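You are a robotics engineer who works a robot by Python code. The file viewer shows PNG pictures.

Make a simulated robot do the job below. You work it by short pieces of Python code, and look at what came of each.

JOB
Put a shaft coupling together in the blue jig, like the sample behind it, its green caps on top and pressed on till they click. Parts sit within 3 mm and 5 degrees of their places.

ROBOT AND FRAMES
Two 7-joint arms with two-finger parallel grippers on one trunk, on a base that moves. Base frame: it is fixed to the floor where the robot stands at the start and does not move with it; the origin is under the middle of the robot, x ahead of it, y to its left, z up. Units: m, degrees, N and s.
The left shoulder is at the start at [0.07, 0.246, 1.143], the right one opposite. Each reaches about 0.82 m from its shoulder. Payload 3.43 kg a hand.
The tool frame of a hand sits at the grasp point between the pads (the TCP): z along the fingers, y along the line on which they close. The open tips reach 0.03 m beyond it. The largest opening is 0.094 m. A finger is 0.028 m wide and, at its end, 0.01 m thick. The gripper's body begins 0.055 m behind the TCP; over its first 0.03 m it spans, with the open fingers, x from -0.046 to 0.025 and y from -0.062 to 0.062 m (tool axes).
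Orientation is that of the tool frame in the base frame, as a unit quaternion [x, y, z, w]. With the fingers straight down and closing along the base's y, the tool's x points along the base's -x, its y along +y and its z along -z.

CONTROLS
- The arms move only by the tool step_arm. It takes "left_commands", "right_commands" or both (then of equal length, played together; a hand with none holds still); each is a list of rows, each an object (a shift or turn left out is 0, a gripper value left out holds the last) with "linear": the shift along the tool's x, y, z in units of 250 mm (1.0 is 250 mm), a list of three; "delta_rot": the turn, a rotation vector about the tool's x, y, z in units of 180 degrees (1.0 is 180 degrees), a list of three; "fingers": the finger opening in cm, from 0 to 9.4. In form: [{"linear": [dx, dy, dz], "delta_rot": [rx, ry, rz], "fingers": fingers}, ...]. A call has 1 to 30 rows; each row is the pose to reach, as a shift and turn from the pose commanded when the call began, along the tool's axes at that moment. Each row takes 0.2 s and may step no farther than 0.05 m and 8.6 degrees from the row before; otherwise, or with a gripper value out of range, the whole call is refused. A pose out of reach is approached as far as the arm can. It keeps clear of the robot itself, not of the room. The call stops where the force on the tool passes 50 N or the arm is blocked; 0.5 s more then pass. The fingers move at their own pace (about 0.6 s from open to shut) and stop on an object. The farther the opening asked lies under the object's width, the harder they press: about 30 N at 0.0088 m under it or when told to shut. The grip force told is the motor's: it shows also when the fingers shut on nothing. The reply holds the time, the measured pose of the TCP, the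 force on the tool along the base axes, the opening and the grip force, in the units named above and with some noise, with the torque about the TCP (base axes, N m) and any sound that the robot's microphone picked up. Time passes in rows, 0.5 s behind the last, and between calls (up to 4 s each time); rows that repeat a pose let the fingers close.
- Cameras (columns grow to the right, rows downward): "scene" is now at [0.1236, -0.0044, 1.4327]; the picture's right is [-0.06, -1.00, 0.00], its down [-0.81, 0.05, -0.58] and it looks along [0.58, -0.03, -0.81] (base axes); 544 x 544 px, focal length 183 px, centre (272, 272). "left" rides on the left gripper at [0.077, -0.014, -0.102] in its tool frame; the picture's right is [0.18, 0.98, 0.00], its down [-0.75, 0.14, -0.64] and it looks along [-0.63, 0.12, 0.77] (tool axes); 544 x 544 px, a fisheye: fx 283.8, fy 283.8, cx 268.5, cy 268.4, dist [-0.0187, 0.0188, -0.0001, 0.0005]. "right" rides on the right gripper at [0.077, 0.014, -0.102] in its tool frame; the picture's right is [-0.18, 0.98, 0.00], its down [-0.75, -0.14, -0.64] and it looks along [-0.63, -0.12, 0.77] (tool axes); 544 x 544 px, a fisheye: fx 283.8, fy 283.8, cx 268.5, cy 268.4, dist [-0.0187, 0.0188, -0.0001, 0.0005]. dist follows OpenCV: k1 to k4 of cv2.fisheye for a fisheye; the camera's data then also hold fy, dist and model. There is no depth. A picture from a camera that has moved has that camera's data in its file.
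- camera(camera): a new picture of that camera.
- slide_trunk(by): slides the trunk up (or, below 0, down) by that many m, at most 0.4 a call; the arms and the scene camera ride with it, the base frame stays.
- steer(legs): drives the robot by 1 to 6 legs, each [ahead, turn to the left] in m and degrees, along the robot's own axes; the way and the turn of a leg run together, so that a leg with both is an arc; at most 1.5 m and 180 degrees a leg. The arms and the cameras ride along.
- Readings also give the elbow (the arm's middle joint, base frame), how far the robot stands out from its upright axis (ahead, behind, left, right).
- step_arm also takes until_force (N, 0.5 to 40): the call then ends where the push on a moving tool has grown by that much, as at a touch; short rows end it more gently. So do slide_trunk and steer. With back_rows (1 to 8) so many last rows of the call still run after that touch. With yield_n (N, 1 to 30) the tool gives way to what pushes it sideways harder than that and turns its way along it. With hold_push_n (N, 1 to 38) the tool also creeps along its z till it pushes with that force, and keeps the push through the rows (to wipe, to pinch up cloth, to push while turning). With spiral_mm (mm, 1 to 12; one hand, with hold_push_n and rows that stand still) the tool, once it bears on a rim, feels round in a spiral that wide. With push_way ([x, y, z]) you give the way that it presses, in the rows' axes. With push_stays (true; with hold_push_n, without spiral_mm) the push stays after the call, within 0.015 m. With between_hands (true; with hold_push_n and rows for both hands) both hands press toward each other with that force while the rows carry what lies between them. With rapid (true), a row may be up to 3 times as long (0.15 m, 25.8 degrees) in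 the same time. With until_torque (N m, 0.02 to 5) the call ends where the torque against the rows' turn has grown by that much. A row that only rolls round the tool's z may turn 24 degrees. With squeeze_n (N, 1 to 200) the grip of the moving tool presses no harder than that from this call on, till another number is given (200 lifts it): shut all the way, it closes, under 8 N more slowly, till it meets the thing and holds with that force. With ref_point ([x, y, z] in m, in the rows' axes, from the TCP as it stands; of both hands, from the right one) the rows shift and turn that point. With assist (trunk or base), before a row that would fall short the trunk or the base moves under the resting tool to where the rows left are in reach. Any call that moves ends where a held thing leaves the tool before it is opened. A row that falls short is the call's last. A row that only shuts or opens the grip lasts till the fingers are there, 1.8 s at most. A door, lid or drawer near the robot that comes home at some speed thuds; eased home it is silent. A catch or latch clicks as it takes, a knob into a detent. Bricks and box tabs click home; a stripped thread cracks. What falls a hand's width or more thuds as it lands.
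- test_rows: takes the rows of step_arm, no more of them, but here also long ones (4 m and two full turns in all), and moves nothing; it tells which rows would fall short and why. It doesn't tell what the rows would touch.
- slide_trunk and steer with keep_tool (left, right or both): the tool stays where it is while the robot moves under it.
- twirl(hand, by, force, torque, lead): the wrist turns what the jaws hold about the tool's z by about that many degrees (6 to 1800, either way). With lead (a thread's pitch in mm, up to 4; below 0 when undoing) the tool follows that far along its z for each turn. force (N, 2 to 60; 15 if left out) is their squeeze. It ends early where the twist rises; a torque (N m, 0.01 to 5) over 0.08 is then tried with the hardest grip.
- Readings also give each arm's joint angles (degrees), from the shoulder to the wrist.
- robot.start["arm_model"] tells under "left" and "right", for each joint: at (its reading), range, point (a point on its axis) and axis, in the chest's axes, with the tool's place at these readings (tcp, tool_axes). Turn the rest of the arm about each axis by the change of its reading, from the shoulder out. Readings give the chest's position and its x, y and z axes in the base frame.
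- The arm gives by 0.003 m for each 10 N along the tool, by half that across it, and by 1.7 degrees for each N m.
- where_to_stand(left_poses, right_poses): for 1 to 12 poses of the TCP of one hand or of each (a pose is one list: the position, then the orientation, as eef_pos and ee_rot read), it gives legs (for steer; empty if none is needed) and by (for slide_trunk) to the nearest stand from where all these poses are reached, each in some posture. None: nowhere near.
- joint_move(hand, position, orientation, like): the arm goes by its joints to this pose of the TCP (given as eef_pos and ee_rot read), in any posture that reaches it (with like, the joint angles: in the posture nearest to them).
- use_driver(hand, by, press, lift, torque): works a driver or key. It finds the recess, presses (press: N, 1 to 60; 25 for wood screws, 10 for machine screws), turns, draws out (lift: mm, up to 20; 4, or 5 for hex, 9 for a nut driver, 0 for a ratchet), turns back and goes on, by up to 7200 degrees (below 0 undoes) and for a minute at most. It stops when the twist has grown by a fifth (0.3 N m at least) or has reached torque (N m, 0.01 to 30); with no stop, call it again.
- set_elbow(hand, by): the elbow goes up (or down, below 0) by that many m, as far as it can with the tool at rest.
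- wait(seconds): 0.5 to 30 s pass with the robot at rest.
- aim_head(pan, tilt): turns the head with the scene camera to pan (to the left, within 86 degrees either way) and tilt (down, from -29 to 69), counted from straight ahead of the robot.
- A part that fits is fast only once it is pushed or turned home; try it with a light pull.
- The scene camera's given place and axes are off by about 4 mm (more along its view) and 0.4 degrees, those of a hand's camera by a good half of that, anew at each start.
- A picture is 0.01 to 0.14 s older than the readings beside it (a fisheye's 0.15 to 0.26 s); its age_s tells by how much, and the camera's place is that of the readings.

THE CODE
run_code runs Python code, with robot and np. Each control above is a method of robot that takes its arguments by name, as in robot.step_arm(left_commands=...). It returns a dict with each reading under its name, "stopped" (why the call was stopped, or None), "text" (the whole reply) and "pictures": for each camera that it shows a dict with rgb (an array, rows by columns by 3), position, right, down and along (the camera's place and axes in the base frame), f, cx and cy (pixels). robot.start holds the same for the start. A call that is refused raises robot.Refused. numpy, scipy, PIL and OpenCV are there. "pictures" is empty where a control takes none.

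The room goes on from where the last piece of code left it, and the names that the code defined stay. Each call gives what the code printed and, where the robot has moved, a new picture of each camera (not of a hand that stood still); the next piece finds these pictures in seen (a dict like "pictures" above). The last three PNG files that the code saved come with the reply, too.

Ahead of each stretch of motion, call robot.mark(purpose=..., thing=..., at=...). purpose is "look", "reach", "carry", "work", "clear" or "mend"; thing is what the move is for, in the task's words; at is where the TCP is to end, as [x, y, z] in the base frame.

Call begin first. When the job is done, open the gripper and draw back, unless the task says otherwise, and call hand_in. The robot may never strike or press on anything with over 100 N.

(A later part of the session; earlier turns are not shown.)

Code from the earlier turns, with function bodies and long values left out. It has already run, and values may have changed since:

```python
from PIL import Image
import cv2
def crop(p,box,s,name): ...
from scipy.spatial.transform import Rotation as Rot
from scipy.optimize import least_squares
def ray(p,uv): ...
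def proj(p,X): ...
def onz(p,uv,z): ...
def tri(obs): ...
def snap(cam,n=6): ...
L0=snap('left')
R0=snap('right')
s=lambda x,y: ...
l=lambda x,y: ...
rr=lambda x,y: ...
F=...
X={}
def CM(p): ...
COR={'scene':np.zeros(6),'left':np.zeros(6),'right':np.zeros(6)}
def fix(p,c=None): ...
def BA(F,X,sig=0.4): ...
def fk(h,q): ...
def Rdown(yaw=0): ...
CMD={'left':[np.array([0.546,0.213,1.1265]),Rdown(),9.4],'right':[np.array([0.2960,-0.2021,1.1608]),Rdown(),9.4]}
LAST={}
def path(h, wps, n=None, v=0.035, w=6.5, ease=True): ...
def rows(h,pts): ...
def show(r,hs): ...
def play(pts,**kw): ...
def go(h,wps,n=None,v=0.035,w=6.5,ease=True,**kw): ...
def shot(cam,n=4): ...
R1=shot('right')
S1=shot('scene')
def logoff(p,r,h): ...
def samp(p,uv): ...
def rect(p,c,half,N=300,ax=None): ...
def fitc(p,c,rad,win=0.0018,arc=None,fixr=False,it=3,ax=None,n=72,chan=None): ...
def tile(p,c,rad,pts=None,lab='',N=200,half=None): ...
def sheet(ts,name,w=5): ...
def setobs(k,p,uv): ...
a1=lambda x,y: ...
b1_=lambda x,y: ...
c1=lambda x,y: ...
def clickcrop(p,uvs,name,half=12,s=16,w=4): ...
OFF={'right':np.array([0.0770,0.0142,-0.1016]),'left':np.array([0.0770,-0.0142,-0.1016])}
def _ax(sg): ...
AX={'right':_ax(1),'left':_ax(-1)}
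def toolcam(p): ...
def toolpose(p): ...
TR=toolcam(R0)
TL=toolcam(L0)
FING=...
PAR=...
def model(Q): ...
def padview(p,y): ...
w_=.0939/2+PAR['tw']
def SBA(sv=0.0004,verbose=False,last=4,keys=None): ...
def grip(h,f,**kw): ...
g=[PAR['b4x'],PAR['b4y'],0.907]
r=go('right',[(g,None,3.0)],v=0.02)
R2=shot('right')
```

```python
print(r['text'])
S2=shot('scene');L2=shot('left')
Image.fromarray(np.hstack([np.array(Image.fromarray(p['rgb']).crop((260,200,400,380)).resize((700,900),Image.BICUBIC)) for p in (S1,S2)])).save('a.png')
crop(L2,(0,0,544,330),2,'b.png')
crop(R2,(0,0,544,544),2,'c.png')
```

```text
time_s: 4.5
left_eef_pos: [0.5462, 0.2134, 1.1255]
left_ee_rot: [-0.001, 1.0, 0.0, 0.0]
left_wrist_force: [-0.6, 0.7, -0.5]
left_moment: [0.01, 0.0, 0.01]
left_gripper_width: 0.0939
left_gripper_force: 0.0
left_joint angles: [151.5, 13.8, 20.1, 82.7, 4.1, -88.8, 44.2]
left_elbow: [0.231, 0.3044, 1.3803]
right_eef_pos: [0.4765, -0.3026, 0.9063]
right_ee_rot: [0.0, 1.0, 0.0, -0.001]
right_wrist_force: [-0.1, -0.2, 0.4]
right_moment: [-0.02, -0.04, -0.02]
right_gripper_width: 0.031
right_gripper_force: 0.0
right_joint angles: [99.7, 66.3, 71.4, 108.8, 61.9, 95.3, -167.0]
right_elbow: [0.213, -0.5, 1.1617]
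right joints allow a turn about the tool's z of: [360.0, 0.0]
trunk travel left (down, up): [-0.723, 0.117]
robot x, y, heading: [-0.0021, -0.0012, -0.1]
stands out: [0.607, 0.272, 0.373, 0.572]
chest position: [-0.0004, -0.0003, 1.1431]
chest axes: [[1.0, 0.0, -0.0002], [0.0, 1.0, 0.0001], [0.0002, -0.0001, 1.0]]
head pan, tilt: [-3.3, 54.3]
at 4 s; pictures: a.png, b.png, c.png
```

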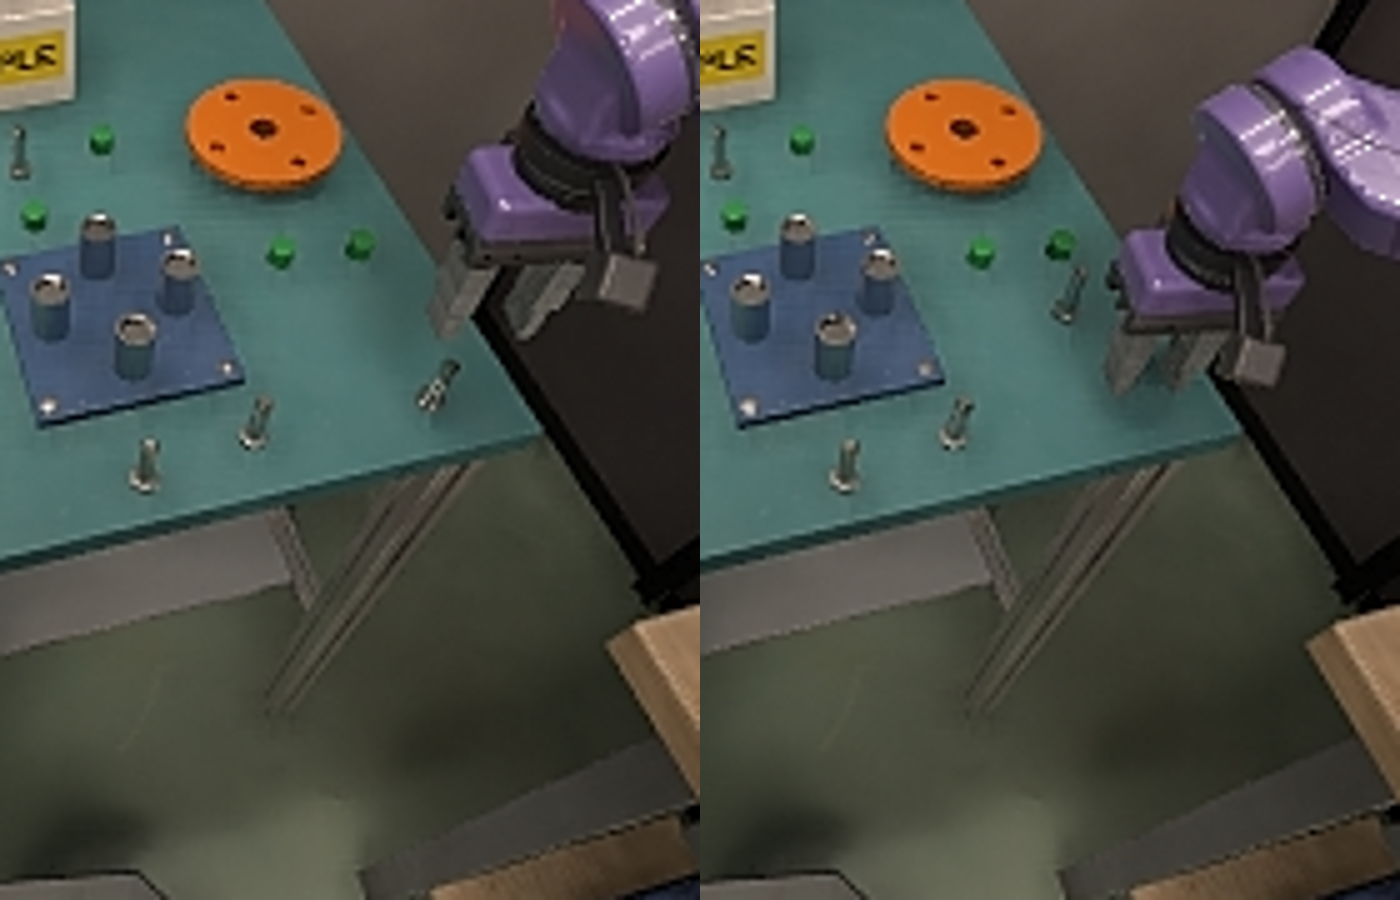

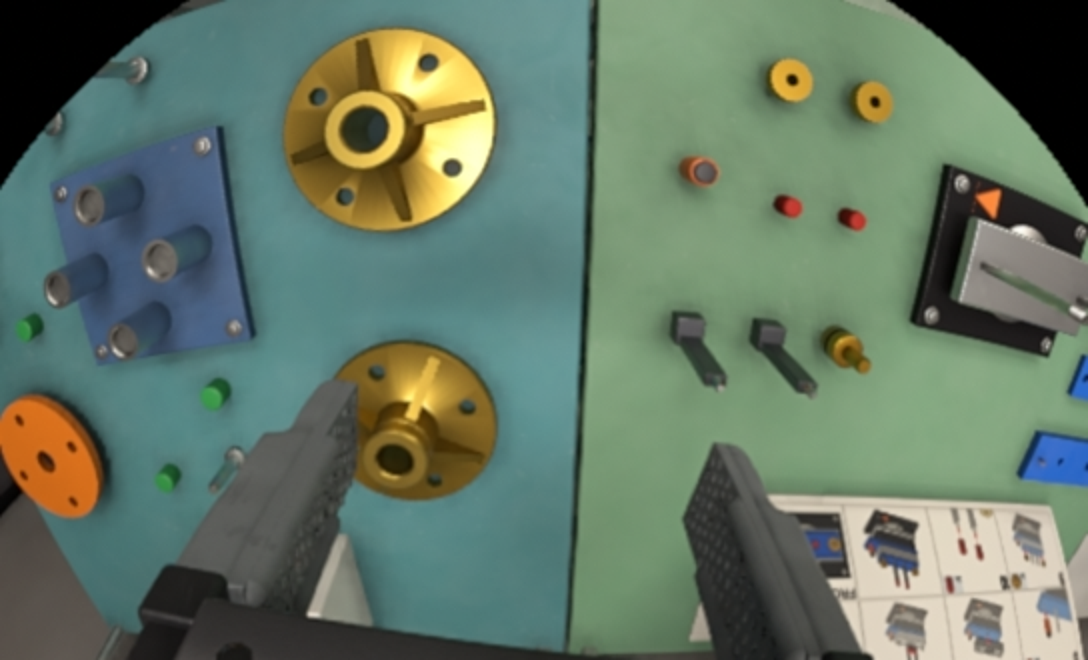

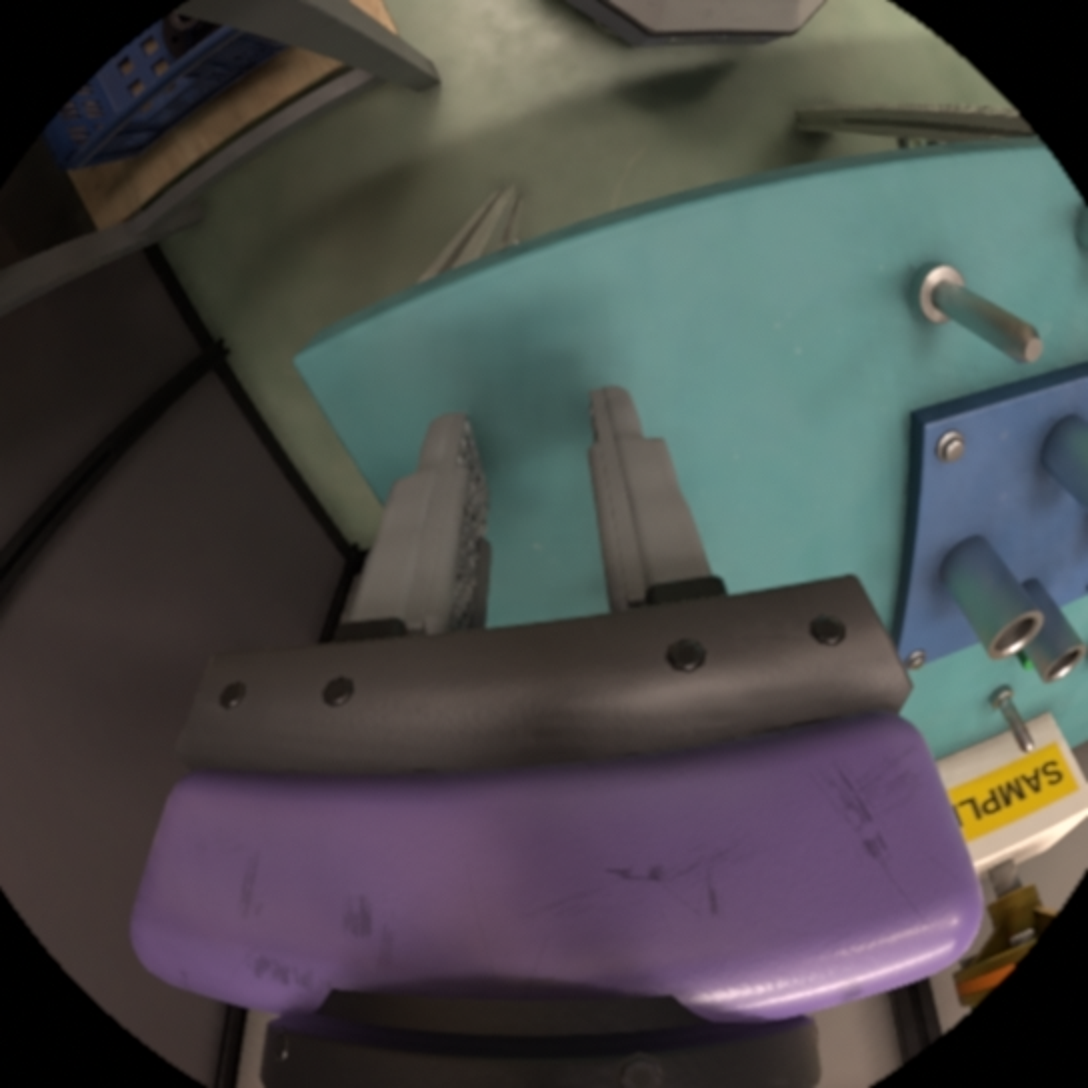

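```python
def auto(p,keys,name='a.png',add=True):
    ts=[]
    for k in keys:
        if k[0]=='p': c,rd,pts=fitc(p,X[k],.0146,chan=(-1,0,1),win=.003,it=4)
        elif k[:3]=='hub': c,rd,pts=fitc(p,X[k],.0135,win=.003,it=4,chan=(1,0.5,-0.5))
        elif k=='dC': c,rd,pts=fitc(p,X[k],.012,win=.003,it=4,chan=(1,0,0))
        else: c,rd,pts=fitc(p,X[k],.006,win=.003,it=4,chan=(1,0,-0.5))
        ts.append(tile(p,c,rd,pts,k+' %.1f'%(rd*1000))); print(k,np.round((c-X[k])*1000,2))
        if add: setobs(k,p,proj(fix(p),c))
    sheet(ts,name); return ts
auto(R2,['pRight'])
setobs('b3t',R2,np.array([1034,350])/2-.5); setobs('b3h',R2,np.array([941,294])/2-.5); setobs('sc2',R2,np.array([952,447])/2-.5)
setobs('b4h',S1,(260+431/5,200+401/5)); setobs('b4t',S1,(260+453/5,200+364/5))
SBA()
nb=onz(fix(S2),(333.2,263),PAR['bh']); print(nb,onz(fix(S2),(336.4,253.8),PAR['bt']))
robot.mark(purpose='reach',thing='bolt',at=[float(nb[0]),float(nb[1]),0.907])
r=go('right',[([nb[0]-0.03,nb[1],0.912],None,3.6)],v=0.02)
R3=shot('right'); print(toolpose(R3)[0],logoff(R3,r,'right'))
crop(R3,(190,170,370,340),6,'b.png')
```

```text
pRight [0.15 2.61 0.  ]
scene [-0.52  3.93 10.39] [-0.46  0.33  0.23]
left [ 0.98 -2.1   0.18] [-0.24  0.21 -0.26]
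right [-0.28  1.38 -1.63] [ 0.11  0.38 -0.17]
scene  dv [-0.27 -0.07 -0.13] rms 0.21 {}
left  dv [ 0.15 -0.04  0.06] rms 0.20 {'sc3': [0.2, 0.8]}
right  dv [0.25 0.09 0.12] rms 0.26 {'b4t': [-0.0, 1.1]}
right  dv [-0.75  0.56  0.06] rms 0.28 {'b1h': [-0.0, -1.2]}
right  dv [ 0.02 -1.2  -0.22] rms 0.22 {}
scene  dv [0.25 0.08 0.09] rms 0.28 {}
jx=0.5613(1.0) jy=-0.0752(0.6) ja=0.1849(2.9) jz=0.9082(1.4) R=0.0499(0.1) sR=0.0961(0.4) sz=0.8622(1.5) nx=0.4712(1.0) ny=0.1054(0.5) na=1.1487(3.8) fz=0.8605(1.6) hz=0.9038(1.6) fx=0.6840(1.3) fy=0.1413(0.7) fa=3.6732(8.0) dx=0.7523(1.7) dy=-0.2280(1.4) da=3.5894(7.4) dz=0.8758(2.0) bh=0.8542(1.6) bt=0.9004(1.5) cz=0.8641(1.8) tx=0.0137(0.5) tz=0.0296(0.7) tw=0.0008(0.3) b1x=0.7345(1.4) b1y=-0.0095(0.8) c1x=0.6205(1.4) c1y=-0.2198(0.9) b2x=0.4223(0.9) b2y=-0.0836(0.7) c2x=0.6752(1.5) c2y=-0.0198(0.9) b3x=0.4511(0.9) b3y=-0.1653(0.5) c3x=0.7648(1.9) c3y=-0.0852(1.2) b4x=0.4747(1.0) b4y=-0.3022(0.7) c4x=0.6247(1.7) c4y=-0.2872(1.1)
[ 0.555  -0.275   0.8542] [ 0.5626 -0.2763  0.9004]
t 5.9 stopped: None {}
right pos [0.5252, -0.2746, 0.9121] err mm [0.2 0.4 0.1] rot err [0.   0.34 0.11] F [-0.1, 1.1, 0.7] M [-0.01, 0.04, 0.0] w 0.0352 0.0 q [98.8, 55.2, 72.4, 97.2, 65.3, 95.0, -167.8] elb [0.2579, -0.4698, 1.1655]
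[ 0.5269 -0.2744  0.9117] [ 0.0756  0.0144 -0.1009]
at 6 s; pictures: scene, right, a.png, b.png
```

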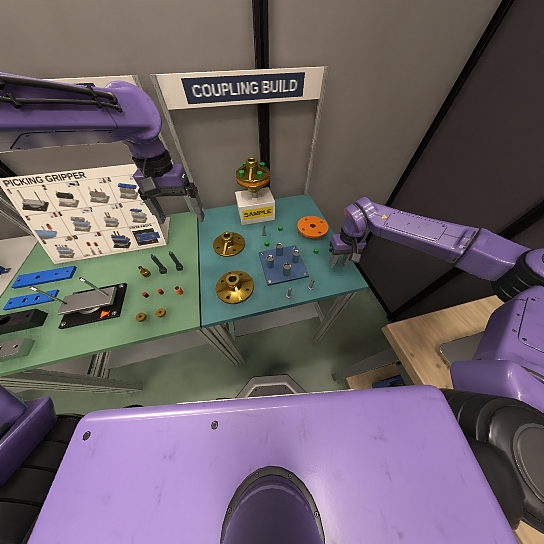

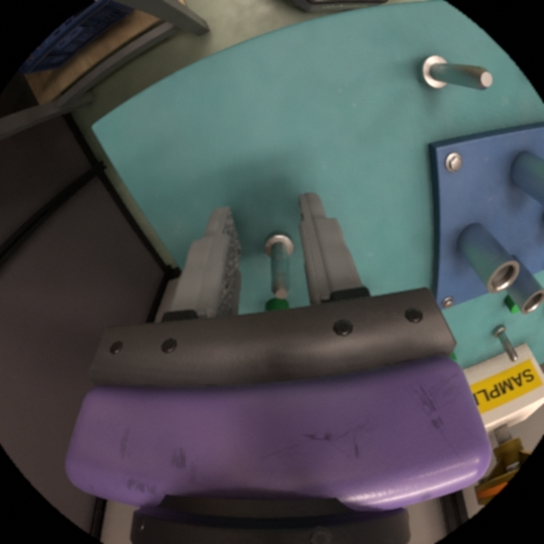

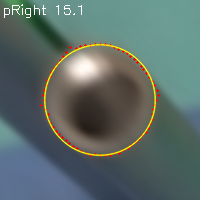

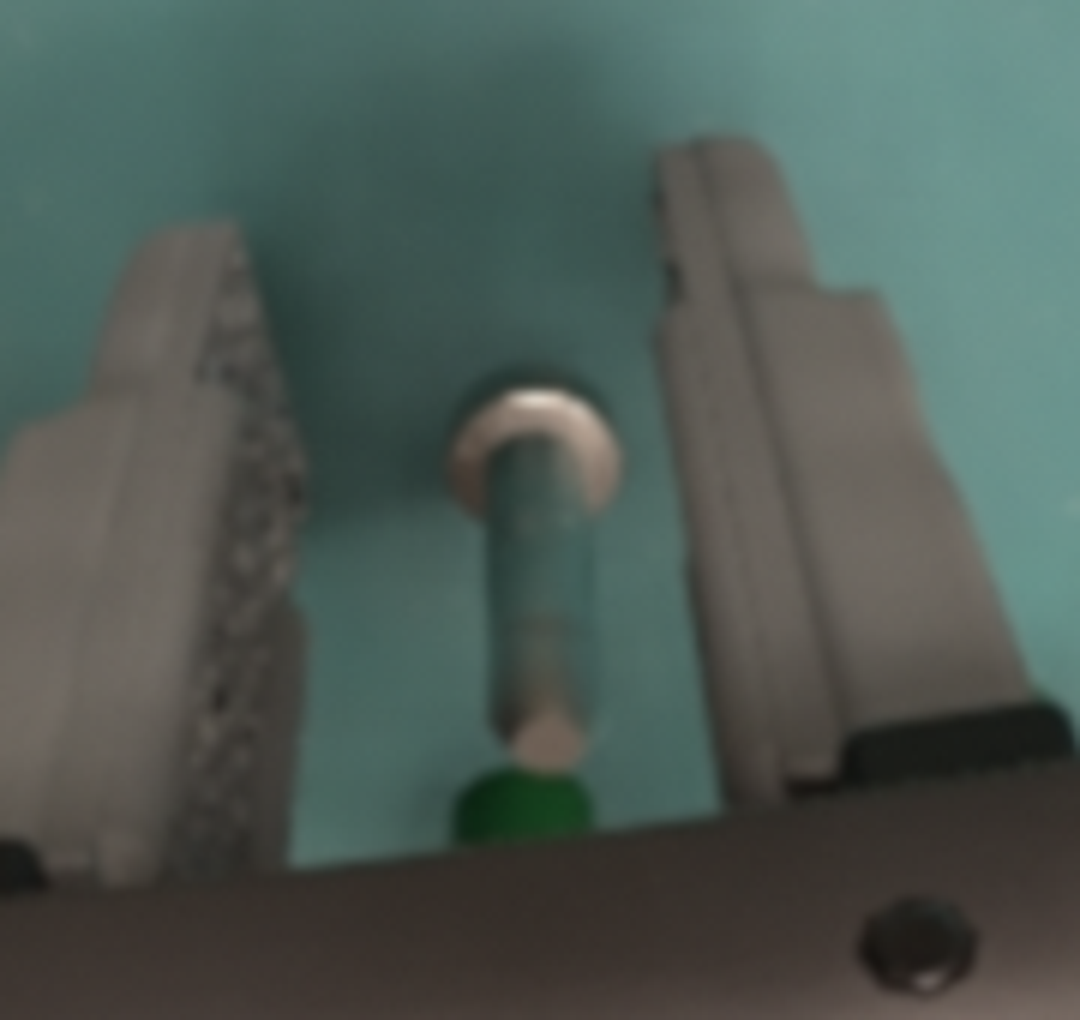

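```python
def fuse(p,r):
    h=p['cam']; t,R=toolpose(p); t2=np.array(r[h+'_eef_pos']); R2_=Rot.from_quat(r[h+'_ee_rot']).as_matrix()
    d=Rot.from_matrix(R2_@R.T).as_rotvec(); print('fuse',h,np.round((t2-t)*1000,1),np.round(np.degrees(d),2))
    R=Rot.from_rotvec(d/2).as_matrix()@R; t=(t+t2)/2
    p['position']=t+R@OFF[h]; p['right'],p['down'],p['along']=(R@AX[h]).T; return p
fuse(R0,robot.start);fuse(L0,robot.start);fuse(R3,r)
fuse(R1,{'right_eef_pos':[0.4741,-0.3023,0.9763],'right_ee_rot':[0,1,0,-.001]});fuse(R2,{'right_eef_pos':[0.4765,-0.3026,0.9063],'right_ee_rot':[0,1,0,-.001]})
def shot(cam,n=4,name=''):
    p=snap(cam,n); p['cam']=cam; p['name']=name
    if cam!='scene': fuse(p,LAST); p['cmd']=(CMD[cam][0].copy(),CMD[cam][1].copy())
    return p
def fix(p,c=None,dv=None):
    if c is None: c=COR[p['cam']]
    if dv is None: dv=p.get('dv',np.zeros(6))
    M=Rot.from_rotvec(dv[3:]).as_matrix()@CM(p); q=dict(p); q['position']=p['position']+dv[:3]+M@c[:3]; M2=M@Rot.from_rotvec(c[3:]).as_matrix()
    q['right'],q['down'],q['along']=M2.T; return q
def toolpose(p):
    h=p['cam']; dv=p.get('dv',np.zeros(6)); R=Rot.from_rotvec(dv[3:]).as_matrix()@CM(p)@AX[h].T; return p['position']+dv[:3]-R@OFF[h],R
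EXTRA=[]
def SBA(sv=0.0005,sr=0.0015,last=4,keys=None):
    from scipy.sparse import lil_matrix
    ks=list(PAR); cams=['scene','left','right']; views=[]
    for o in F.values():
        for p,_ in o:
            if not any(p is w for w in views): views.append(p)
    byv=[([k for k in F for p,_ in F[k] if p is w],np.array([uv for k in F for p,uv in F[k] if p is w])) for w in views]
    pri=np.r_[[.004,.004,.008]+[.007]*3,[.002,.002,.003]+[.004]*3,[.002,.002,.003]+[.004]*3]; nv=len(views); pv=np.tile([sv]*3+[sr]*3,nv); o0=18+6*nv
    def res(v,rep=False):
        Q=dict(zip(ks,v[o0:])); M=model(Q); out=[v[:18]/pri,v[18:o0]/pv,[(Q['tz']-.0297)/.0007,Q['tw']/.0015,(Q['tx']-.0138)/.0005,(Q['R']-.05)/.0001],[f(Q) for f in EXTRA]]
        for i,(w,(kk,uv)) in enumerate(zip(views,byv)):
            j=cams.index(w['cam']); dv=v[18+6*i:24+6*i]; e=proj(fix(w,v[6*j:6*j+6],dv),np.array([M[k] for k in kk]))-uv
            sg=np.array([0.6 if k.startswith('sc') else 0.3 for k in kk]); out.append((e/sg[:,None]).ravel())
            if rep:
                w['dv']=dv.copy(); print(w['cam'],w.get('name',''),'dv',np.round(dv[:3]*1000,1),np.round(np.degrees(dv[3:]),2),'rms %.2f'%np.sqrt((e**2).mean()),{k:np.round(x,1).tolist() for k,x in zip(kk,e) if np.abs(x).max()>0.7})
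        for p,y,uv in FING:
            j=cams.index(p['cam']); e=proj(fix(p,v[6*j:6*j+6]),[Q['tx'],y+np.sign(y)*Q['tw'],Q['tz']])-uv; out.append(e/0.5)
        return np.concatenate(out)
    v0=np.r_[np.concatenate([COR[c] for c in cams]),np.concatenate([w.get('dv',np.zeros(6)) for w in views]),[PAR[k] for k in ks]]
    o=least_squares(res,v0,loss='soft_l1',x_scale=0.001,max_nfev=12); sd=np.sqrt(np.diag(np.linalg.pinv(o.jac.T@o.jac)))
    for j,c in enumerate(cams): COR[c]=o.x[6*j:6*j+6]; print(c,np.round(COR[c][:3]*1000,2),np.round(np.degrees(COR[c][3:]),2))
    PAR.update(zip(ks,o.x[o0:])); res(o.x,True); X.update(model(PAR))
    print(' '.join('%s=%.4f(%.1f)'%(k,PAR[k],e*1000) for k,e in zip(ks,sd[o0:])))
ts=auto(R3,['pRight','pFar'])
for k,uv,rad in [('b3h',(434.5,72),.01),('b3t',(486,79.5),.0035),('b1t',(513.5,358),.0035)]:
    ts.append(tile(R3,onz(fix(R3),uv,X[k][2]),rad,None,k)); setobs(k,R3,uv)
cb,rd,pts=fitc(R3,onz(fix(R3),(190+536/6-.5,170+463/6-.5),PAR['bh']),.01,arc=(50,300),chan=(-1,0.5,0)); ts.append(tile(R3,cb,rd,pts)); print(cb,rd,onz(fix(R3),(190+547/6-.5,170+743/6-.5),PAR['bt']))
sheet(ts,'a.png',3)
SBA()
print(onz(fix(R3),(190+536/6-.5,170+463/6-.5),PAR['bh']),onz(fix(R3),(190+547/6-.5,170+743/6-.5),PAR['bt']),toolpose(R3)[0],CMD['right'][0])
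```

```text
fuse right [-0.6 -0.   1.2] [ 0.01  0.   -0.08]
fuse left [ 0.8  0.7 -0.3] [-0.   -0.    0.15]
fuse right [-1.7 -0.2  0.4] [-0.01  0.18  0.01]
fuse right [-0.3  1.5  1. ] [-0.1   0.12 -0.1 ]
fuse right [-0.7 -0.1 -1.8] [ 0.05  0.09 -0.06]
pRight [2.62 3.32 0.  ]
pFar [2.39 3.82 0.  ]
[ 0.5634 -0.2736  0.8542] 0.01003914225941878 [ 0.563  -0.2737  0.9004]
scene [-1.36  3.76 10.02] [-0.39  0.3   0.31]
left [ 1.09 -2.07  0.24] [-0.2   0.16 -0.13]
right [-0.63  1.19 -1.03] [ 0.08  0.49 -0.09]
scene  dv [-0.1 -0.  -0.1] [ 0.    0.07 -0.04] rms 0.21 {}
left  dv [0.1 0.1 0.2] [ 0.01 -0.05  0.06] rms 0.19 {'sc3': [0.2, 0.7]}
right  dv [ 0.2  0.2 -0.1] [-0.01 -0.01  0.05] rms 0.27 {'b4t': [-0.0, 1.1]}
right  dv [-0.2  0.5  0. ] [-0.01  0.09  0.02] rms 0.27 {'b1h': [-0.2, -1.1]}
right  dv [ 0.4 -0.3  0.3] [ 0.02 -0.05 -0.03] rms 0.18 {}
right  dv [-1.4 -1.3 -0.6] [ 0.    0.02 -0.  ] rms 0.38 {'b3h': [0.8, -0.2]}
scene  dv [0.1 0.  0.1] [-0.   -0.05  0.02] rms 0.10 {}
jx=0.5618(1.0) jy=-0.0745(0.5) ja=0.1859(2.9) jz=0.9080(1.4) R=0.0500(0.1) sR=0.0962(0.4) sz=0.8621(1.5) nx=0.4717(1.0) ny=0.1064(0.6) na=1.1484(3.9) fz=0.8609(1.5) hz=0.9041(1.5) fx=0.6844(1.3) fy=0.1422(0.8) fa=3.6718(8.3) dx=0.7532(1.7) dy=-0.2278(1.4) da=3.5888(7.5) dz=0.8751(2.0) bh=0.8537(1.5) bt=0.9000(1.4) cz=0.8638(1.8) tx=0.0137(0.5) tz=0.0296(0.7) tw=0.0007(0.3) b1x=0.7353(1.4) b1y=-0.0090(0.8) c1x=0.6211(1.4) c1y=-0.2190(0.9) b2x=0.4228(1.0) b2y=-0.0825(0.6) c2x=0.6758(1.5) c2y=-0.0191(0.9) b3x=0.4517(0.9) b3y=-0.1644(0.5) c3x=0.7654(1.8) c3y=-0.0845(1.2) b4x=0.4752(0.9) b4y=-0.3016(0.6) c4x=0.6253(1.7) c4y=-0.2866(1.0)
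[ 0.5615 -0.2746  0.8537] [ 0.561  -0.2751  0.9   ] [ 0.5247 -0.2758  0.9112] [ 0.525 -0.275  0.912]
at 6 s; pictures: a.png
```

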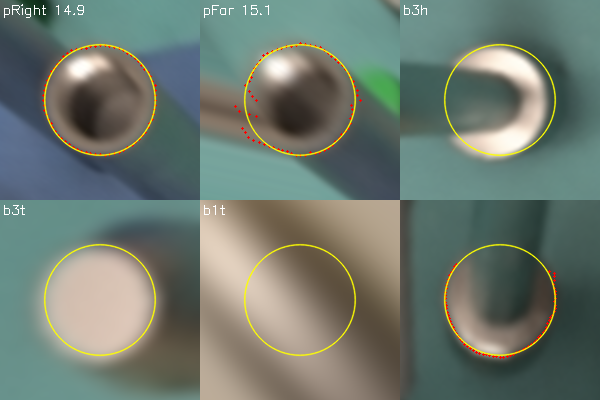

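```python
F['b1t']=[o for o in F['b1t'] if o[0] is not R3]; F['b3h']=[o for o in F['b3h'] if o[0] is not R3]
g=[0.5613,-0.2741,0.907]
robot.mark(purpose='reach',thing='bolt',at=g)
pts=path('right',[(g,None,2.6)],v=0.02); pts+=[(pts[-1][0],pts[-1][1],2.6),(pts[-1][0],pts[-1][1],0.)]
r=play({'right':pts},squeeze_n=15)
R4=shot('right'); print(toolpose(R4)[0])
def intool(p,uv,z): return onz(fix(toolcam(p)),uv,z)
def boltintool(p,zt):
    t=toolcam(p); c,rd,pts=fitc(t,[0,0,zt],.01,arc=(-35,35),chan=(-1,0.5,0),fixr=True,win=.003); return c,tile(t,c,rd,pts,N=400)
c,im=boltintool(R4,toolpose(R4)[0][2]-PAR['bh']); print(c); sheet([im],'a.png')
crop(R4,(200,140,340,280),6,'b.png')
```

```text
t 8.2 stopped: None {}
right pos [0.5631, -0.2744, 0.9066] err mm [ 1.8 -0.3 -0.4] rot err [ 0.11 -0.11  0.11] F [0.1, -0.2, 0.2] M [0.04, 0.03, 0.0] w 0.0108 14.3 q [97.2, 49.0, 72.6, 86.9, 67.4, 93.6, -171.6] elb [0.2834, -0.4454, 1.1621]
fuse right [-0.3 -0.   1.1] [ 0.09  0.02 -0.1 ]
[ 0.5632 -0.2744  0.906 ]
[ 0.0015 -0.      0.0524]
at 8 s; pictures: scene, right, a.png, b.png
```

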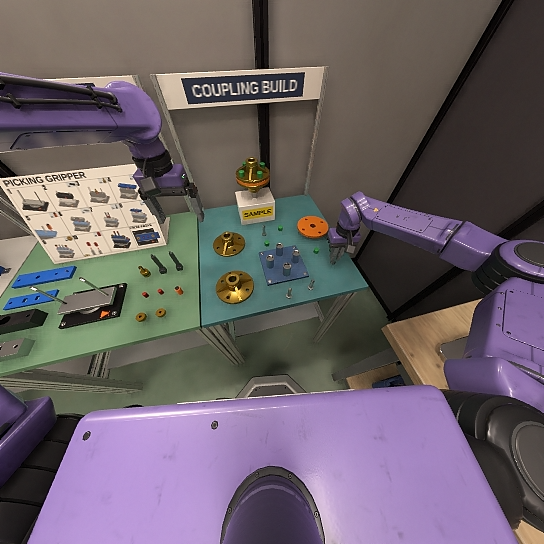

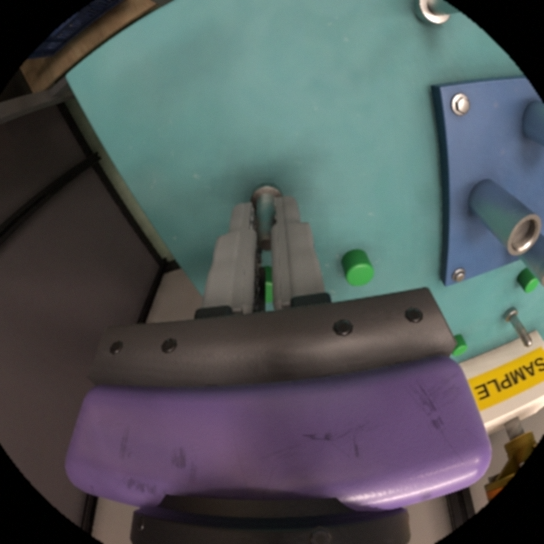

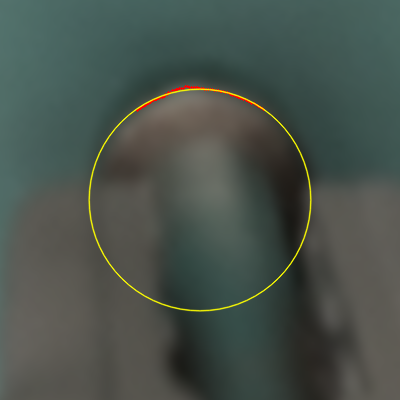

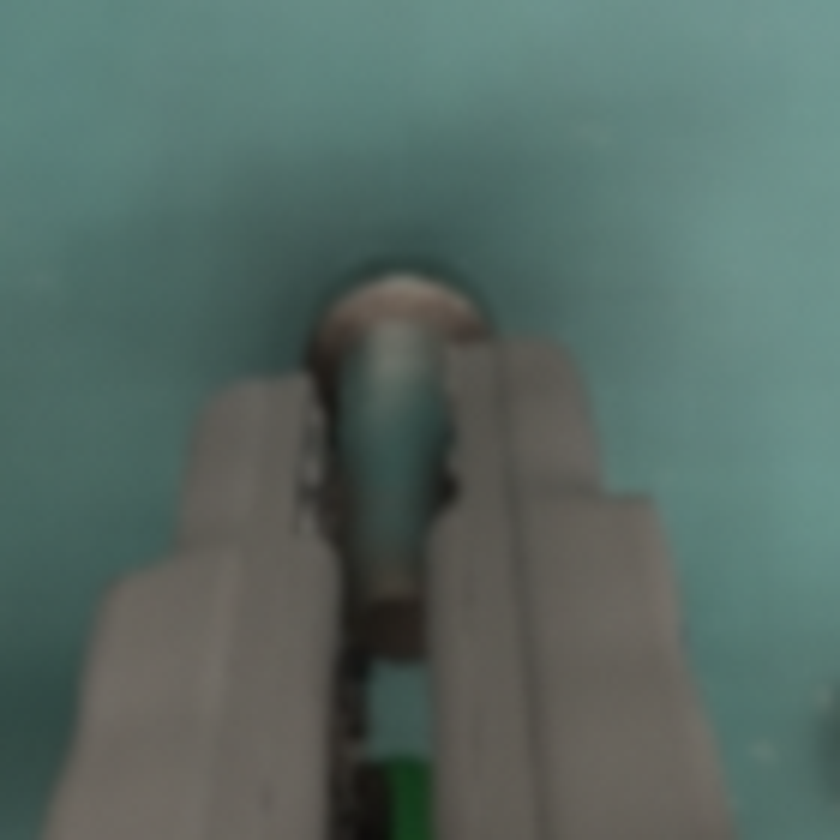

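```python
setobs('sc2',R4,(460.7,104)); auto(R4,['pRight'],'c.png')
t=X['pRight']
robot.mark(purpose='carry',thing='bolt',at=[float(t[0]),float(t[1]),0.961])
p0=CMD['right'][0]
r=go('right',[(p0+[0,0.005,0.045],None,None),([t[0],t[1]-0.06,0.985],None,None),([t[0],t[1],0.982],None,None)])
R5=shot('right',name='R5'); print(toolpose(R5)[0])
ts=auto(R5,['pRight','pFar','pLeft','pNear']); c,im=boltintool(R5,.0524); print(c)
```

```text
pRight [ 0.7  -0.05  0.  ]
t 10.5 stopped: None {}
right pos [0.5716, -0.1239, 0.9795] err mm [ 0.6 -0.3 -2.5] rot err [0.   0.   0.11] F [-0.8, 0.9, -0.6] M [-0.01, 0.03, 0.01] w 0.0108 14.3 q [105.5, 27.9, 72.5, 80.0, 74.8, 99.5, -161.7] elb [0.3304, -0.3561, 1.2063]
fuse right [-0.9 -0.2 -0.1] [ 0.02 -0.    0.02]
[ 0.5721 -0.1238  0.9796]
pRight [-0.22  2.69  0.  ]
pFar [-0.36  2.17  0.  ]
pLeft [0.01 1.96 0.  ]
pNear [-0.58  0.21  0.  ]
[ 0.0015 -0.      0.0524]
at 10 s; pictures: scene, right, c.png, a.png
```

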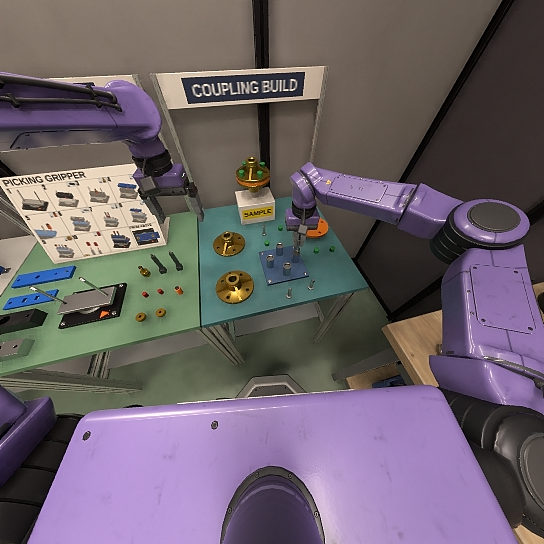

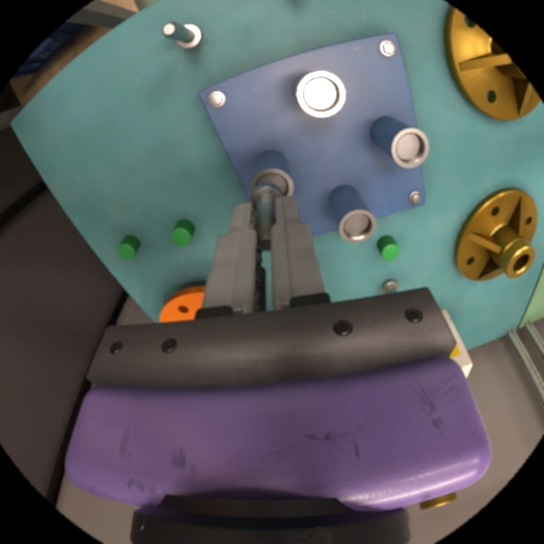

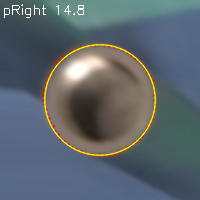

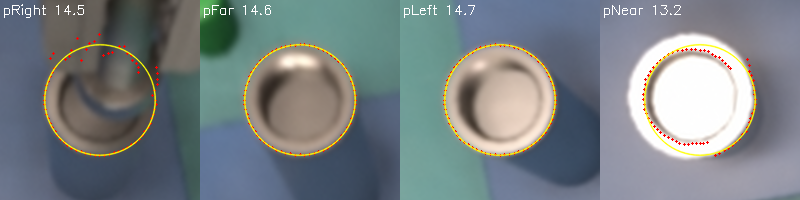

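```python
ts=[]
for k,arc,ch in [('pRight',(80,280),(-1,-1,0)),('pNear',None,(-1,-1,0)),('pFar',None,(-1,0,0)),('pLeft',None,(-1,0,0))]:
    c,rd,pts=fitc(R5,X[k]+[0,.002,0],.0146,arc=arc,chan=ch,fixr=arc is not None,win=.0015); print(k,(c-X[k])*1000,rd); setobs(k,R5,proj(fix(R5),c)); ts.append(tile(R5,c,rd,pts,N=300))
for k in ['sc1','sc2','sc3']:
    c,rd,pts=fitc(R5,X[k]+[0,.002,0],.006,chan=(-1,0,0),win=.002); print(k,(c-X[k])*1000,rd); setobs(k,R5,proj(fix(R5),c)); ts.append(tile(R5,c,rd,pts,N=300))
for k in ['hN2','hF1','hF2','hF4','hubF']:
    c,rd,pts=fitc(R5,X[k]+[0,.002,0],.0135 if 'hub' in k else .006,chan=(1,0,0),win=.003); print(k,(c-X[k])*1000,rd); setobs(k,R5,proj(fix(R5),c)); ts.append(tile(R5,c,rd,pts,N=300))
for k,uv,rd in [('b3t',(170,29),.0035),('dC',(183,309.5),.012),('cap1',(181,236.5),.009),('cap2',(391,251),.009),('cap4',(127,251),.009)]:
    c=onz(fix(R5),uv,X[k][2]); print(k,(c-X[k])*1000); setobs(k,R5,uv); ts.append(tile(R5,c,rd,None,k,N=300))
sheet(ts,'a.png')
SBA()
print(toolpose(R5),X['pRight'])
```

```text
pRight [-0.0143  2.6001  0.    ] 0.0146
pNear [0.3075 2.4341 0.    ] 0.014850978443006651
pFar [-0.3085  2.2143  0.    ] 0.014556682123986775
pLeft [0.0586 2.0254 0.    ] 0.014602281362540917
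sc1 [0.7055 2.3281 0.    ] 0.006424013005580604
sc2 [0.3695 3.0354 0.    ] 0.006433063478310892
sc3 [-0.3638  2.0628  0.    ] 0.006025604180097754
hN2 [0.3862 1.2426 0.    ] 0.005750128537714269
hF1 [0.0048 1.7203 0.    ] 0.005597186136180896
hF2 [0.2423 1.7738 0.    ] 0.00538908605706186
hF4 [-0.1019  1.9518  0.    ] 0.0055261371089784525
hubF [-0.2431  2.479   0.    ] 0.01165348833770121
b3t [0.5418 3.1364 0.    ]
dC [-45.0516 -17.8067   0.    ]
cap1 [0.3081 2.8748 0.    ]
cap2 [-0.8699  5.2071  0.    ]
cap4 [0.1339 4.4732 0.    ]
scene [-2.2   2.68  9.69] [-0.51  0.34  0.27]
left [ 0.85 -1.85  0.48] [-0.1   0.25 -0.12]
right [-0.39  1.14 -1.11] [ 0.08  0.43 -0.26]
scene  dv [-0.1 -0.  -0.1] [-0.01  0.09 -0.05] rms 0.24 {}
left  dv [0.2 0.3 0.2] [ 0.02 -0.04  0.08] rms 0.27 {'sc3': [0.2, 0.8], 'cap2': [1.0, -0.1]}
right  dv [ 0.3  0.5 -0.2] [ 0.02 -0.03  0.06] rms 0.29 {'b4t': [-0.0, 1.0]}
right R5 dv [-0.2 -1.9  0.6] [-0.03  0.01  0.01] rms 6.00 {'dC': [28.0, 20.9]}
right  dv [-0.   0.6  0. ] [0.02 0.06 0.03] rms 0.27 {'b1h': [-0.0, -1.2]}
right  dv [ 0.5 -0.2  0.3] [ 0.02 -0.04 -0.06] rms 0.21 {}
right  dv [-1.1 -1.4 -0.6] [-0.05  0.03 -0.01] rms 0.16 {}
right  dv [-0.2  0.1 -0.2] [-0.01  0.    0.03] rms 0.29 {}
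scene  dv [0.1 0.  0.1] [ 0.   -0.06  0.03] rms 0.11 {}
jx=0.5619(0.9) jy=-0.0740(0.5) ja=0.1873(2.2) jz=0.9073(1.3) R=0.0500(0.1) sR=0.0962(0.3) sz=0.8612(1.4) nx=0.4714(0.9) ny=0.1066(0.6) na=1.1490(3.8) fz=0.8598(1.4) hz=0.9033(1.4) fx=0.6842(1.1) fy=0.1429(0.7) fa=3.6745(5.2) dx=0.7552(1.6) dy=-0.2299(1.6) da=3.5903(8.3) dz=0.8713(2.1) bh=0.8530(1.4) bt=0.8994(1.4) cz=0.8635(1.7) tx=0.0137(0.5) tz=0.0296(0.7) tw=0.0007(0.3) b1x=0.7349(1.2) b1y=-0.0082(0.8) c1x=0.6216(1.1) c1y=-0.2187(0.7) b2x=0.4226(0.9) b2y=-0.0823(0.6) c2x=0.6749(1.2) c2y=-0.0161(1.0) b3x=0.4517(0.8) b3y=-0.1641(0.5) c3x=0.7647(1.6) c3y=-0.0832(1.2) b4x=0.4757(0.9) b4y=-0.3016(0.5) c4x=0.6261(1.2) c4y=-0.2855(1.0)
(array([ 0.5719, -0.1258,  0.9802]), array([[-1.    , -0.002 , -0.0002],
       [-0.002 ,  1.    , -0.0007],
       [ 0.0002, -0.0007, -1.    ]])) [ 0.5712 -0.1231  0.9073]
at 10 s; pictures: a.png
```

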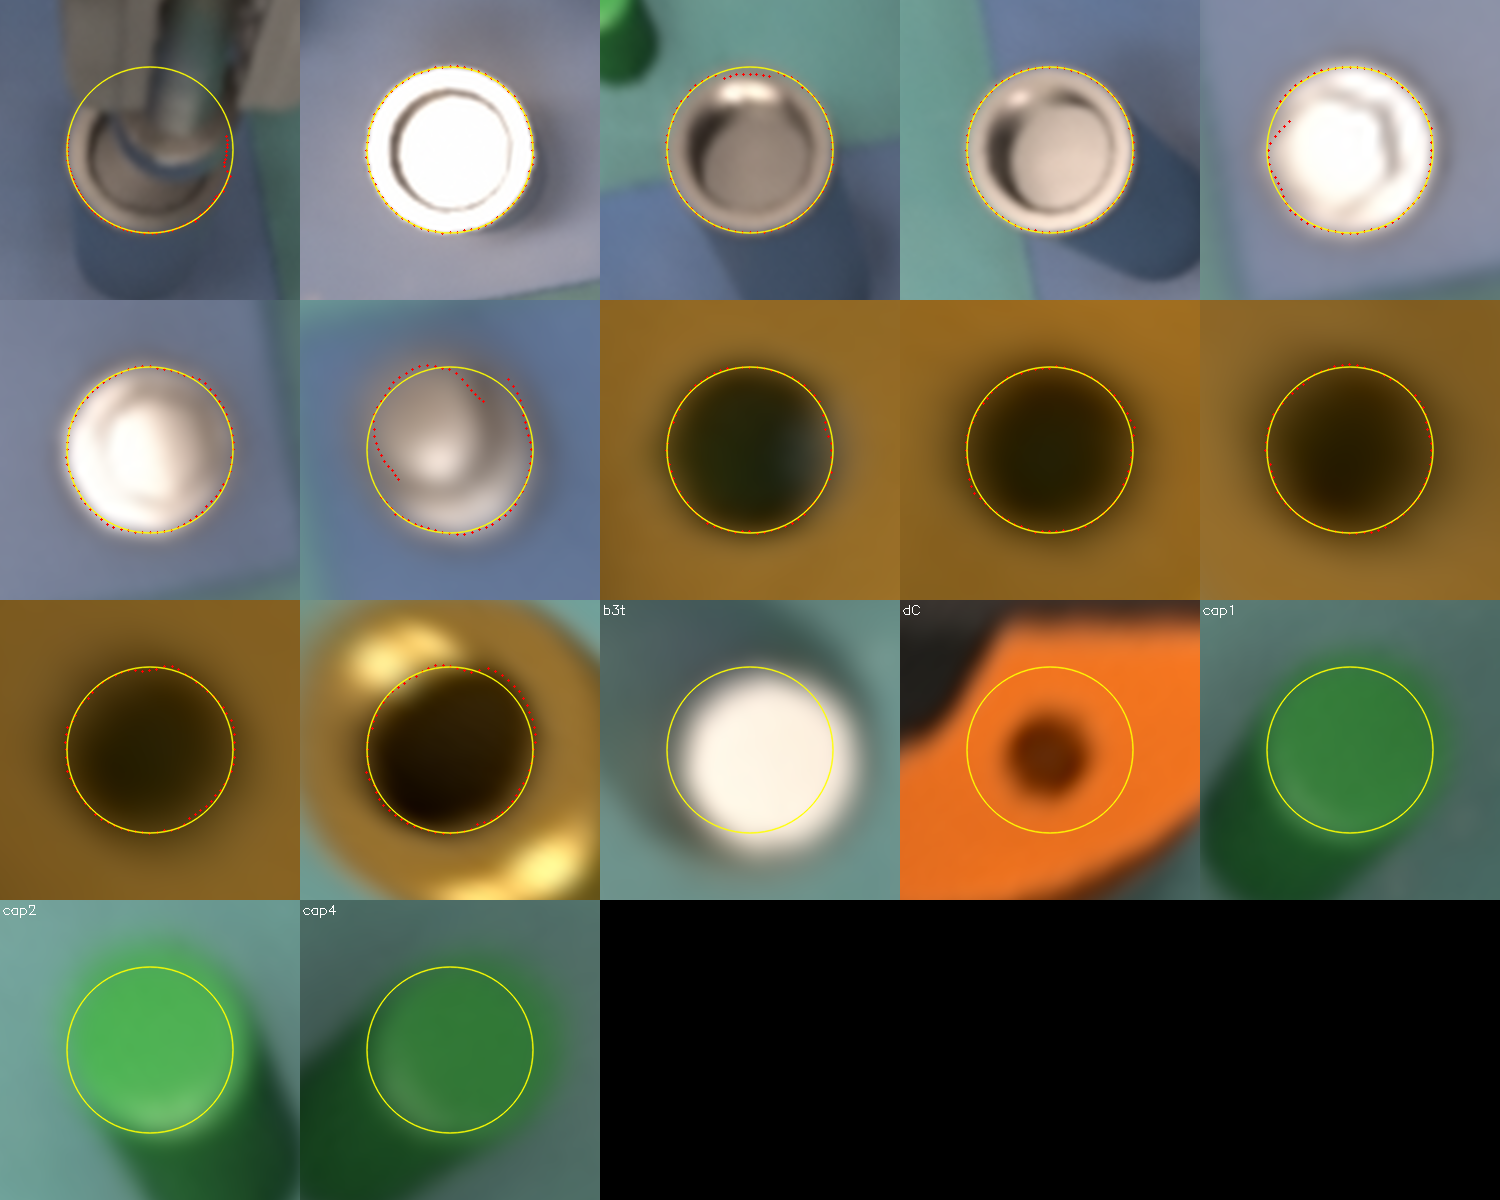

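```python
F['dC']=[o for o in F['dC'] if o[0] is not R5]; setobs('d1',R5,(183.1,309.1)); setobs('b3t',R5,(169,28))
for k in ['cap1','cap2','cap4']: F[k]=[o for o in F[k] if o[0] is not R5]
def locate(p,obs,sv=.0015,sr=.002):
    def res(dv):
        q=fix(p,None,dv); return np.r_[dv[:3]/sv,dv[3:]/sr,np.concatenate([(proj(q,X[k])-uv)/.3 for k,uv in obs.items()])]
    o=least_squares(res,np.zeros(6),x_scale=1e-3,loss='soft_l1'); p['dv']=o.x
    print('locate dv',np.round(o.x[:3]*1000,2),np.round(np.degrees(o.x[3:]),2),'res px',np.round(o.fun[6:]*.3,1))
def seeposts(p,spec,add=True):
    for it in range(2):
        obs={};ts=[]
        for k,arc in spec.items():
            c,rd,pts=fitc(p,X[k],.0147,arc=arc,chan=(-1,0,0.5),fixr=True,win=.003 if it==0 else .0012); obs[k]=proj(fix(p),c); ts.append(tile(p,c,rd,pts,k,N=260))
        locate(p,obs)
    if add:
        for k,uv in obs.items(): setobs(k,p,uv)
    sheet(ts,'a.png')
r=go('right',[([CMD['right'][0][0]+.0008,CMD['right'][0][1]+.0025,0.967],None,None)],n=3)
R6=shot('right',name='R6'); seeposts(R6,{'pRight':(110,250),'pFar':None,'pLeft':None,'pNear':None})
t,R=toolpose(R6); print(t,(t+R@[.0015,0,.0565]-X['pRight'])*1000)
```

```text
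t 11.5 stopped: None {}
right pos [0.5726, -0.1212, 0.9667] err mm [ 0.8 -0.1 -0.3] rot err [0.11 0.   0.11] F [1.4, 1.3, 0.7] M [-0.06, 0.02, 0.0] w 0.0108 14.3 q [104.0, 27.4, 72.3, 79.8, 74.5, 97.8, -160.6] elb [0.3329, -0.3535, 1.1987]
fuse right [-0.1  0.2 -0.1] [ 0.09  0.07 -0.01]
locate dv [0.27 0.82 0.4 ] [ 0.04 -0.01  0.  ] res px [ 0.  -0.1  0.   0.   0.1  0.1 -0.1  0. ]
locate dv [0.28 0.9  0.44] [ 0.03 -0.01 -0.01] res px [ 0.  -0.1  0.   0.   0.   0.  -0.   0. ]
[ 0.5729 -0.1204  0.9672] [0.2719 2.8469 3.4035]
at 11 s; pictures: scene, right, a.png
```

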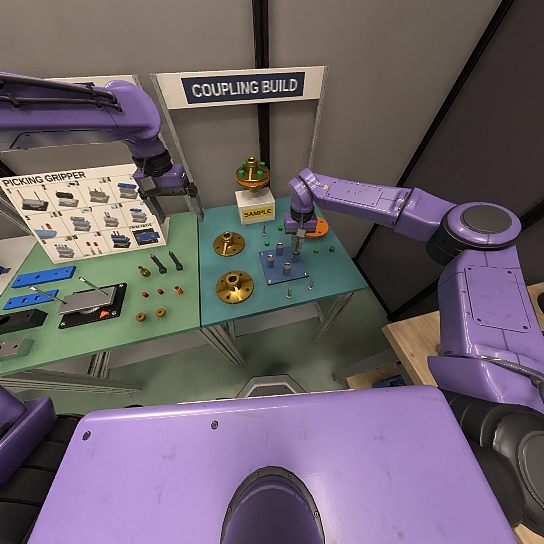

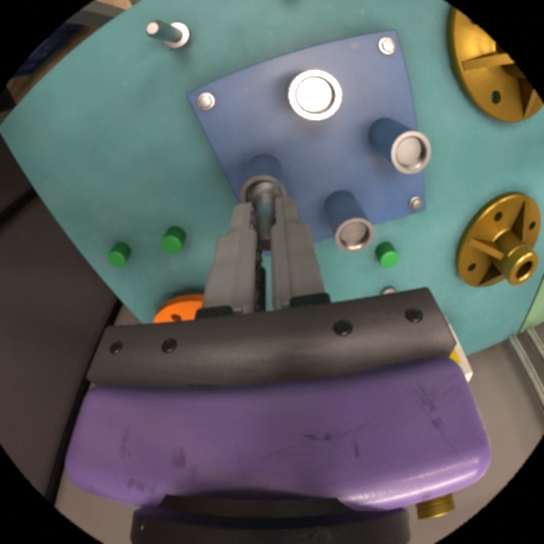

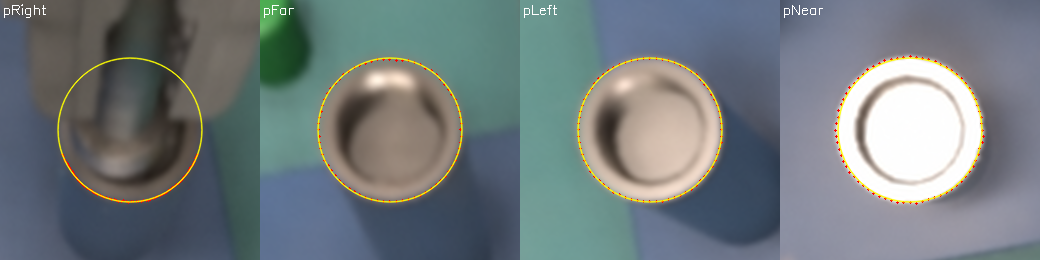

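```python
R7=shot('right',name='R7'); print(R7['age_s']); seeposts(R7,{'pRight':(110,250),'pFar':None,'pLeft':None,'pNear':None},add=False)
t,R=toolpose(R7); print(t,(t+R@[.0015,0,.0565]-X['pRight'])*1000)
CH=np.array(LAST['chest position'])
QS=[[130.2, 65.4, 92.5, 132.0, 79.4, 134.9, -157.4],[109.3, 67.1, 71.6, 110.0, 63.6, 105.3, -171.8],[99.7, 66.3, 71.4, 108.8, 61.9, 95.3, -167.0],[98.8, 55.2, 72.4, 97.2, 65.3, 95.0, -167.8],[97.2, 49.0, 72.6, 86.9, 67.4, 93.6, -171.6],[105.5, 27.9, 72.5, 80.0, 74.8, 99.5, -161.7],[104.0, 27.4, 72.3, 79.8, 74.5, 97.8, -160.6]]
SBA(sv=.001,sr=.002)
for q,p in zip(QS,[R0,R1,R2,R3,R4,R5,R6]): print(fk('right',q)[0]+CH,toolpose(p)[0],np.round(p['dv'][:3]*1000,1))
def jac(h,q):
    return np.array([(fk(h,np.array(q)+np.eye(7)[i]*.1)[0]-fk(h,q)[0])*1000 for i in range(7)]).T
print(jac('right',QS[-1]))
```

```text
fuse right [-0.1  0.2 -0.1] [ 0.09  0.07 -0.01]
0.185
locate dv [0.28 0.83 0.38] [ 0.04 -0.01  0.01] res px [ 0.  -0.2  0.1  0.   0.1  0.1 -0.2  0.1]
locate dv [0.3  0.95 0.37] [ 0.03 -0.01 -0.02] res px [-0.  -0.1  0.   0.   0.   0.   0.   0. ]
[ 0.5729 -0.1203  0.9671] [0.2861 2.887  3.3325]
scene [-0.46  3.99 10.26] [-0.36  0.22  0.29]
left [ 0.99 -1.98  0.26] [-0.16  0.18 -0.07]
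right [-0.34  1.3  -1.32] [ 0.1   0.38 -0.11]
scene  dv [-0.3  0.  -0.3] [ 0.01  0.06 -0.04] rms 0.21 {}
left  dv [0.5 0.4 0.4] [ 0.02 -0.07  0.08] rms 0.19 {'sc3': [0.2, 0.7]}
right  dv [ 0.5  0.8 -0.4] [-0.01 -0.01  0.07] rms 0.27 {'b4t': [-0.1, 1.0]}
right R5 dv [ 0.1 -2.3  0.5] [-0.01  0.02  0.03] rms 0.18 {}
right  dv [-0.4  0.5 -0.1] [0.02 0.06 0.03] rms 0.26 {'b1h': [0.1, -1.0]}
right R6 dv [0.4 0.6 0.4] [ 0.03 -0.02 -0.  ] rms 0.03 {}
right  dv [ 0.1 -0.5  0.5] [ 0.03 -0.02 -0.04] rms 0.19 {}
right  dv [-1.6 -1.6 -0.6] [-0.03  0.03 -0.05] rms 0.13 {}
right  dv [-0.2  0.2 -0.5] [-0.02 -0.01  0.04] rms 0.25 {}
scene  dv [ 0.2 -0.   0.1] [-0.01 -0.03  0.01] rms 0.07 {}
jx=0.5621(0.9) jy=-0.0742(0.6) ja=0.1848(2.4) jz=0.9076(1.4) R=0.0500(0.1) sR=0.0962(0.3) sz=0.8616(1.5) nx=0.4720(1.0) ny=0.1066(0.7) na=1.1480(4.0) fz=0.8601(1.5) hz=0.9036(1.5) fx=0.6850(1.2) fy=0.1426(0.9) fa=3.6723(5.5) dx=0.7532(1.5) dy=-0.2269(1.2) da=3.5866(7.3) dz=0.8751(1.8) bh=0.8537(1.5) bt=0.9001(1.4) cz=0.8633(1.7) tx=0.0137(0.5) tz=0.0296(0.7) tw=0.0007(0.3) b1x=0.7355(1.3) b1y=-0.0087(0.9) c1x=0.6214(1.2) c1y=-0.2190(0.9) b2x=0.4228(0.9) b2y=-0.0824(0.7) c2x=0.6763(1.4) c2y=-0.0189(1.0) b3x=0.4514(0.9) b3y=-0.1643(0.6) c3x=0.7659(1.6) c3y=-0.0843(1.2) b4x=0.4751(1.0) b4y=-0.3015(0.7) c4x=0.6257(1.6) c4y=-0.2866(1.1)
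[ 0.2963 -0.2021  1.1608] [ 0.2974 -0.2013  1.16  ] [ 0.5  0.8 -0.4]
[ 0.4732 -0.3026  0.9754] [ 0.4738 -0.3024  0.9756] [-0.4  0.5 -0.1]
[ 0.4762 -0.3029  0.9069] [ 0.477  -0.3031  0.9077] [ 0.1 -0.5  0.5]
[ 0.5244 -0.2753  0.9113] [ 0.5244 -0.2763  0.9112] [-1.6 -1.6 -0.6]
[ 0.5618 -0.2742  0.9055] [ 0.563  -0.2741  0.9055] [-0.2  0.2 -0.5]
[ 0.5711 -0.1244  0.9812] [ 0.5721 -0.1261  0.98  ] [ 0.1 -2.3  0.5]
[ 0.5718 -0.1212  0.9669] [ 0.5731 -0.1207  0.9672] [0.4 0.6 0.4]
[[ 0.3055  0.2113  0.0936 -0.4999 -0.249  -0.2706 -0.    ]
 [ 0.0001 -0.7764  0.4519  0.359   0.2134 -0.0961  0.    ]
 [ 0.8767  0.0527  0.592  -0.1507  0.0002  0.0001 -0.    ]]
at 11 s; pictures: a.png
```

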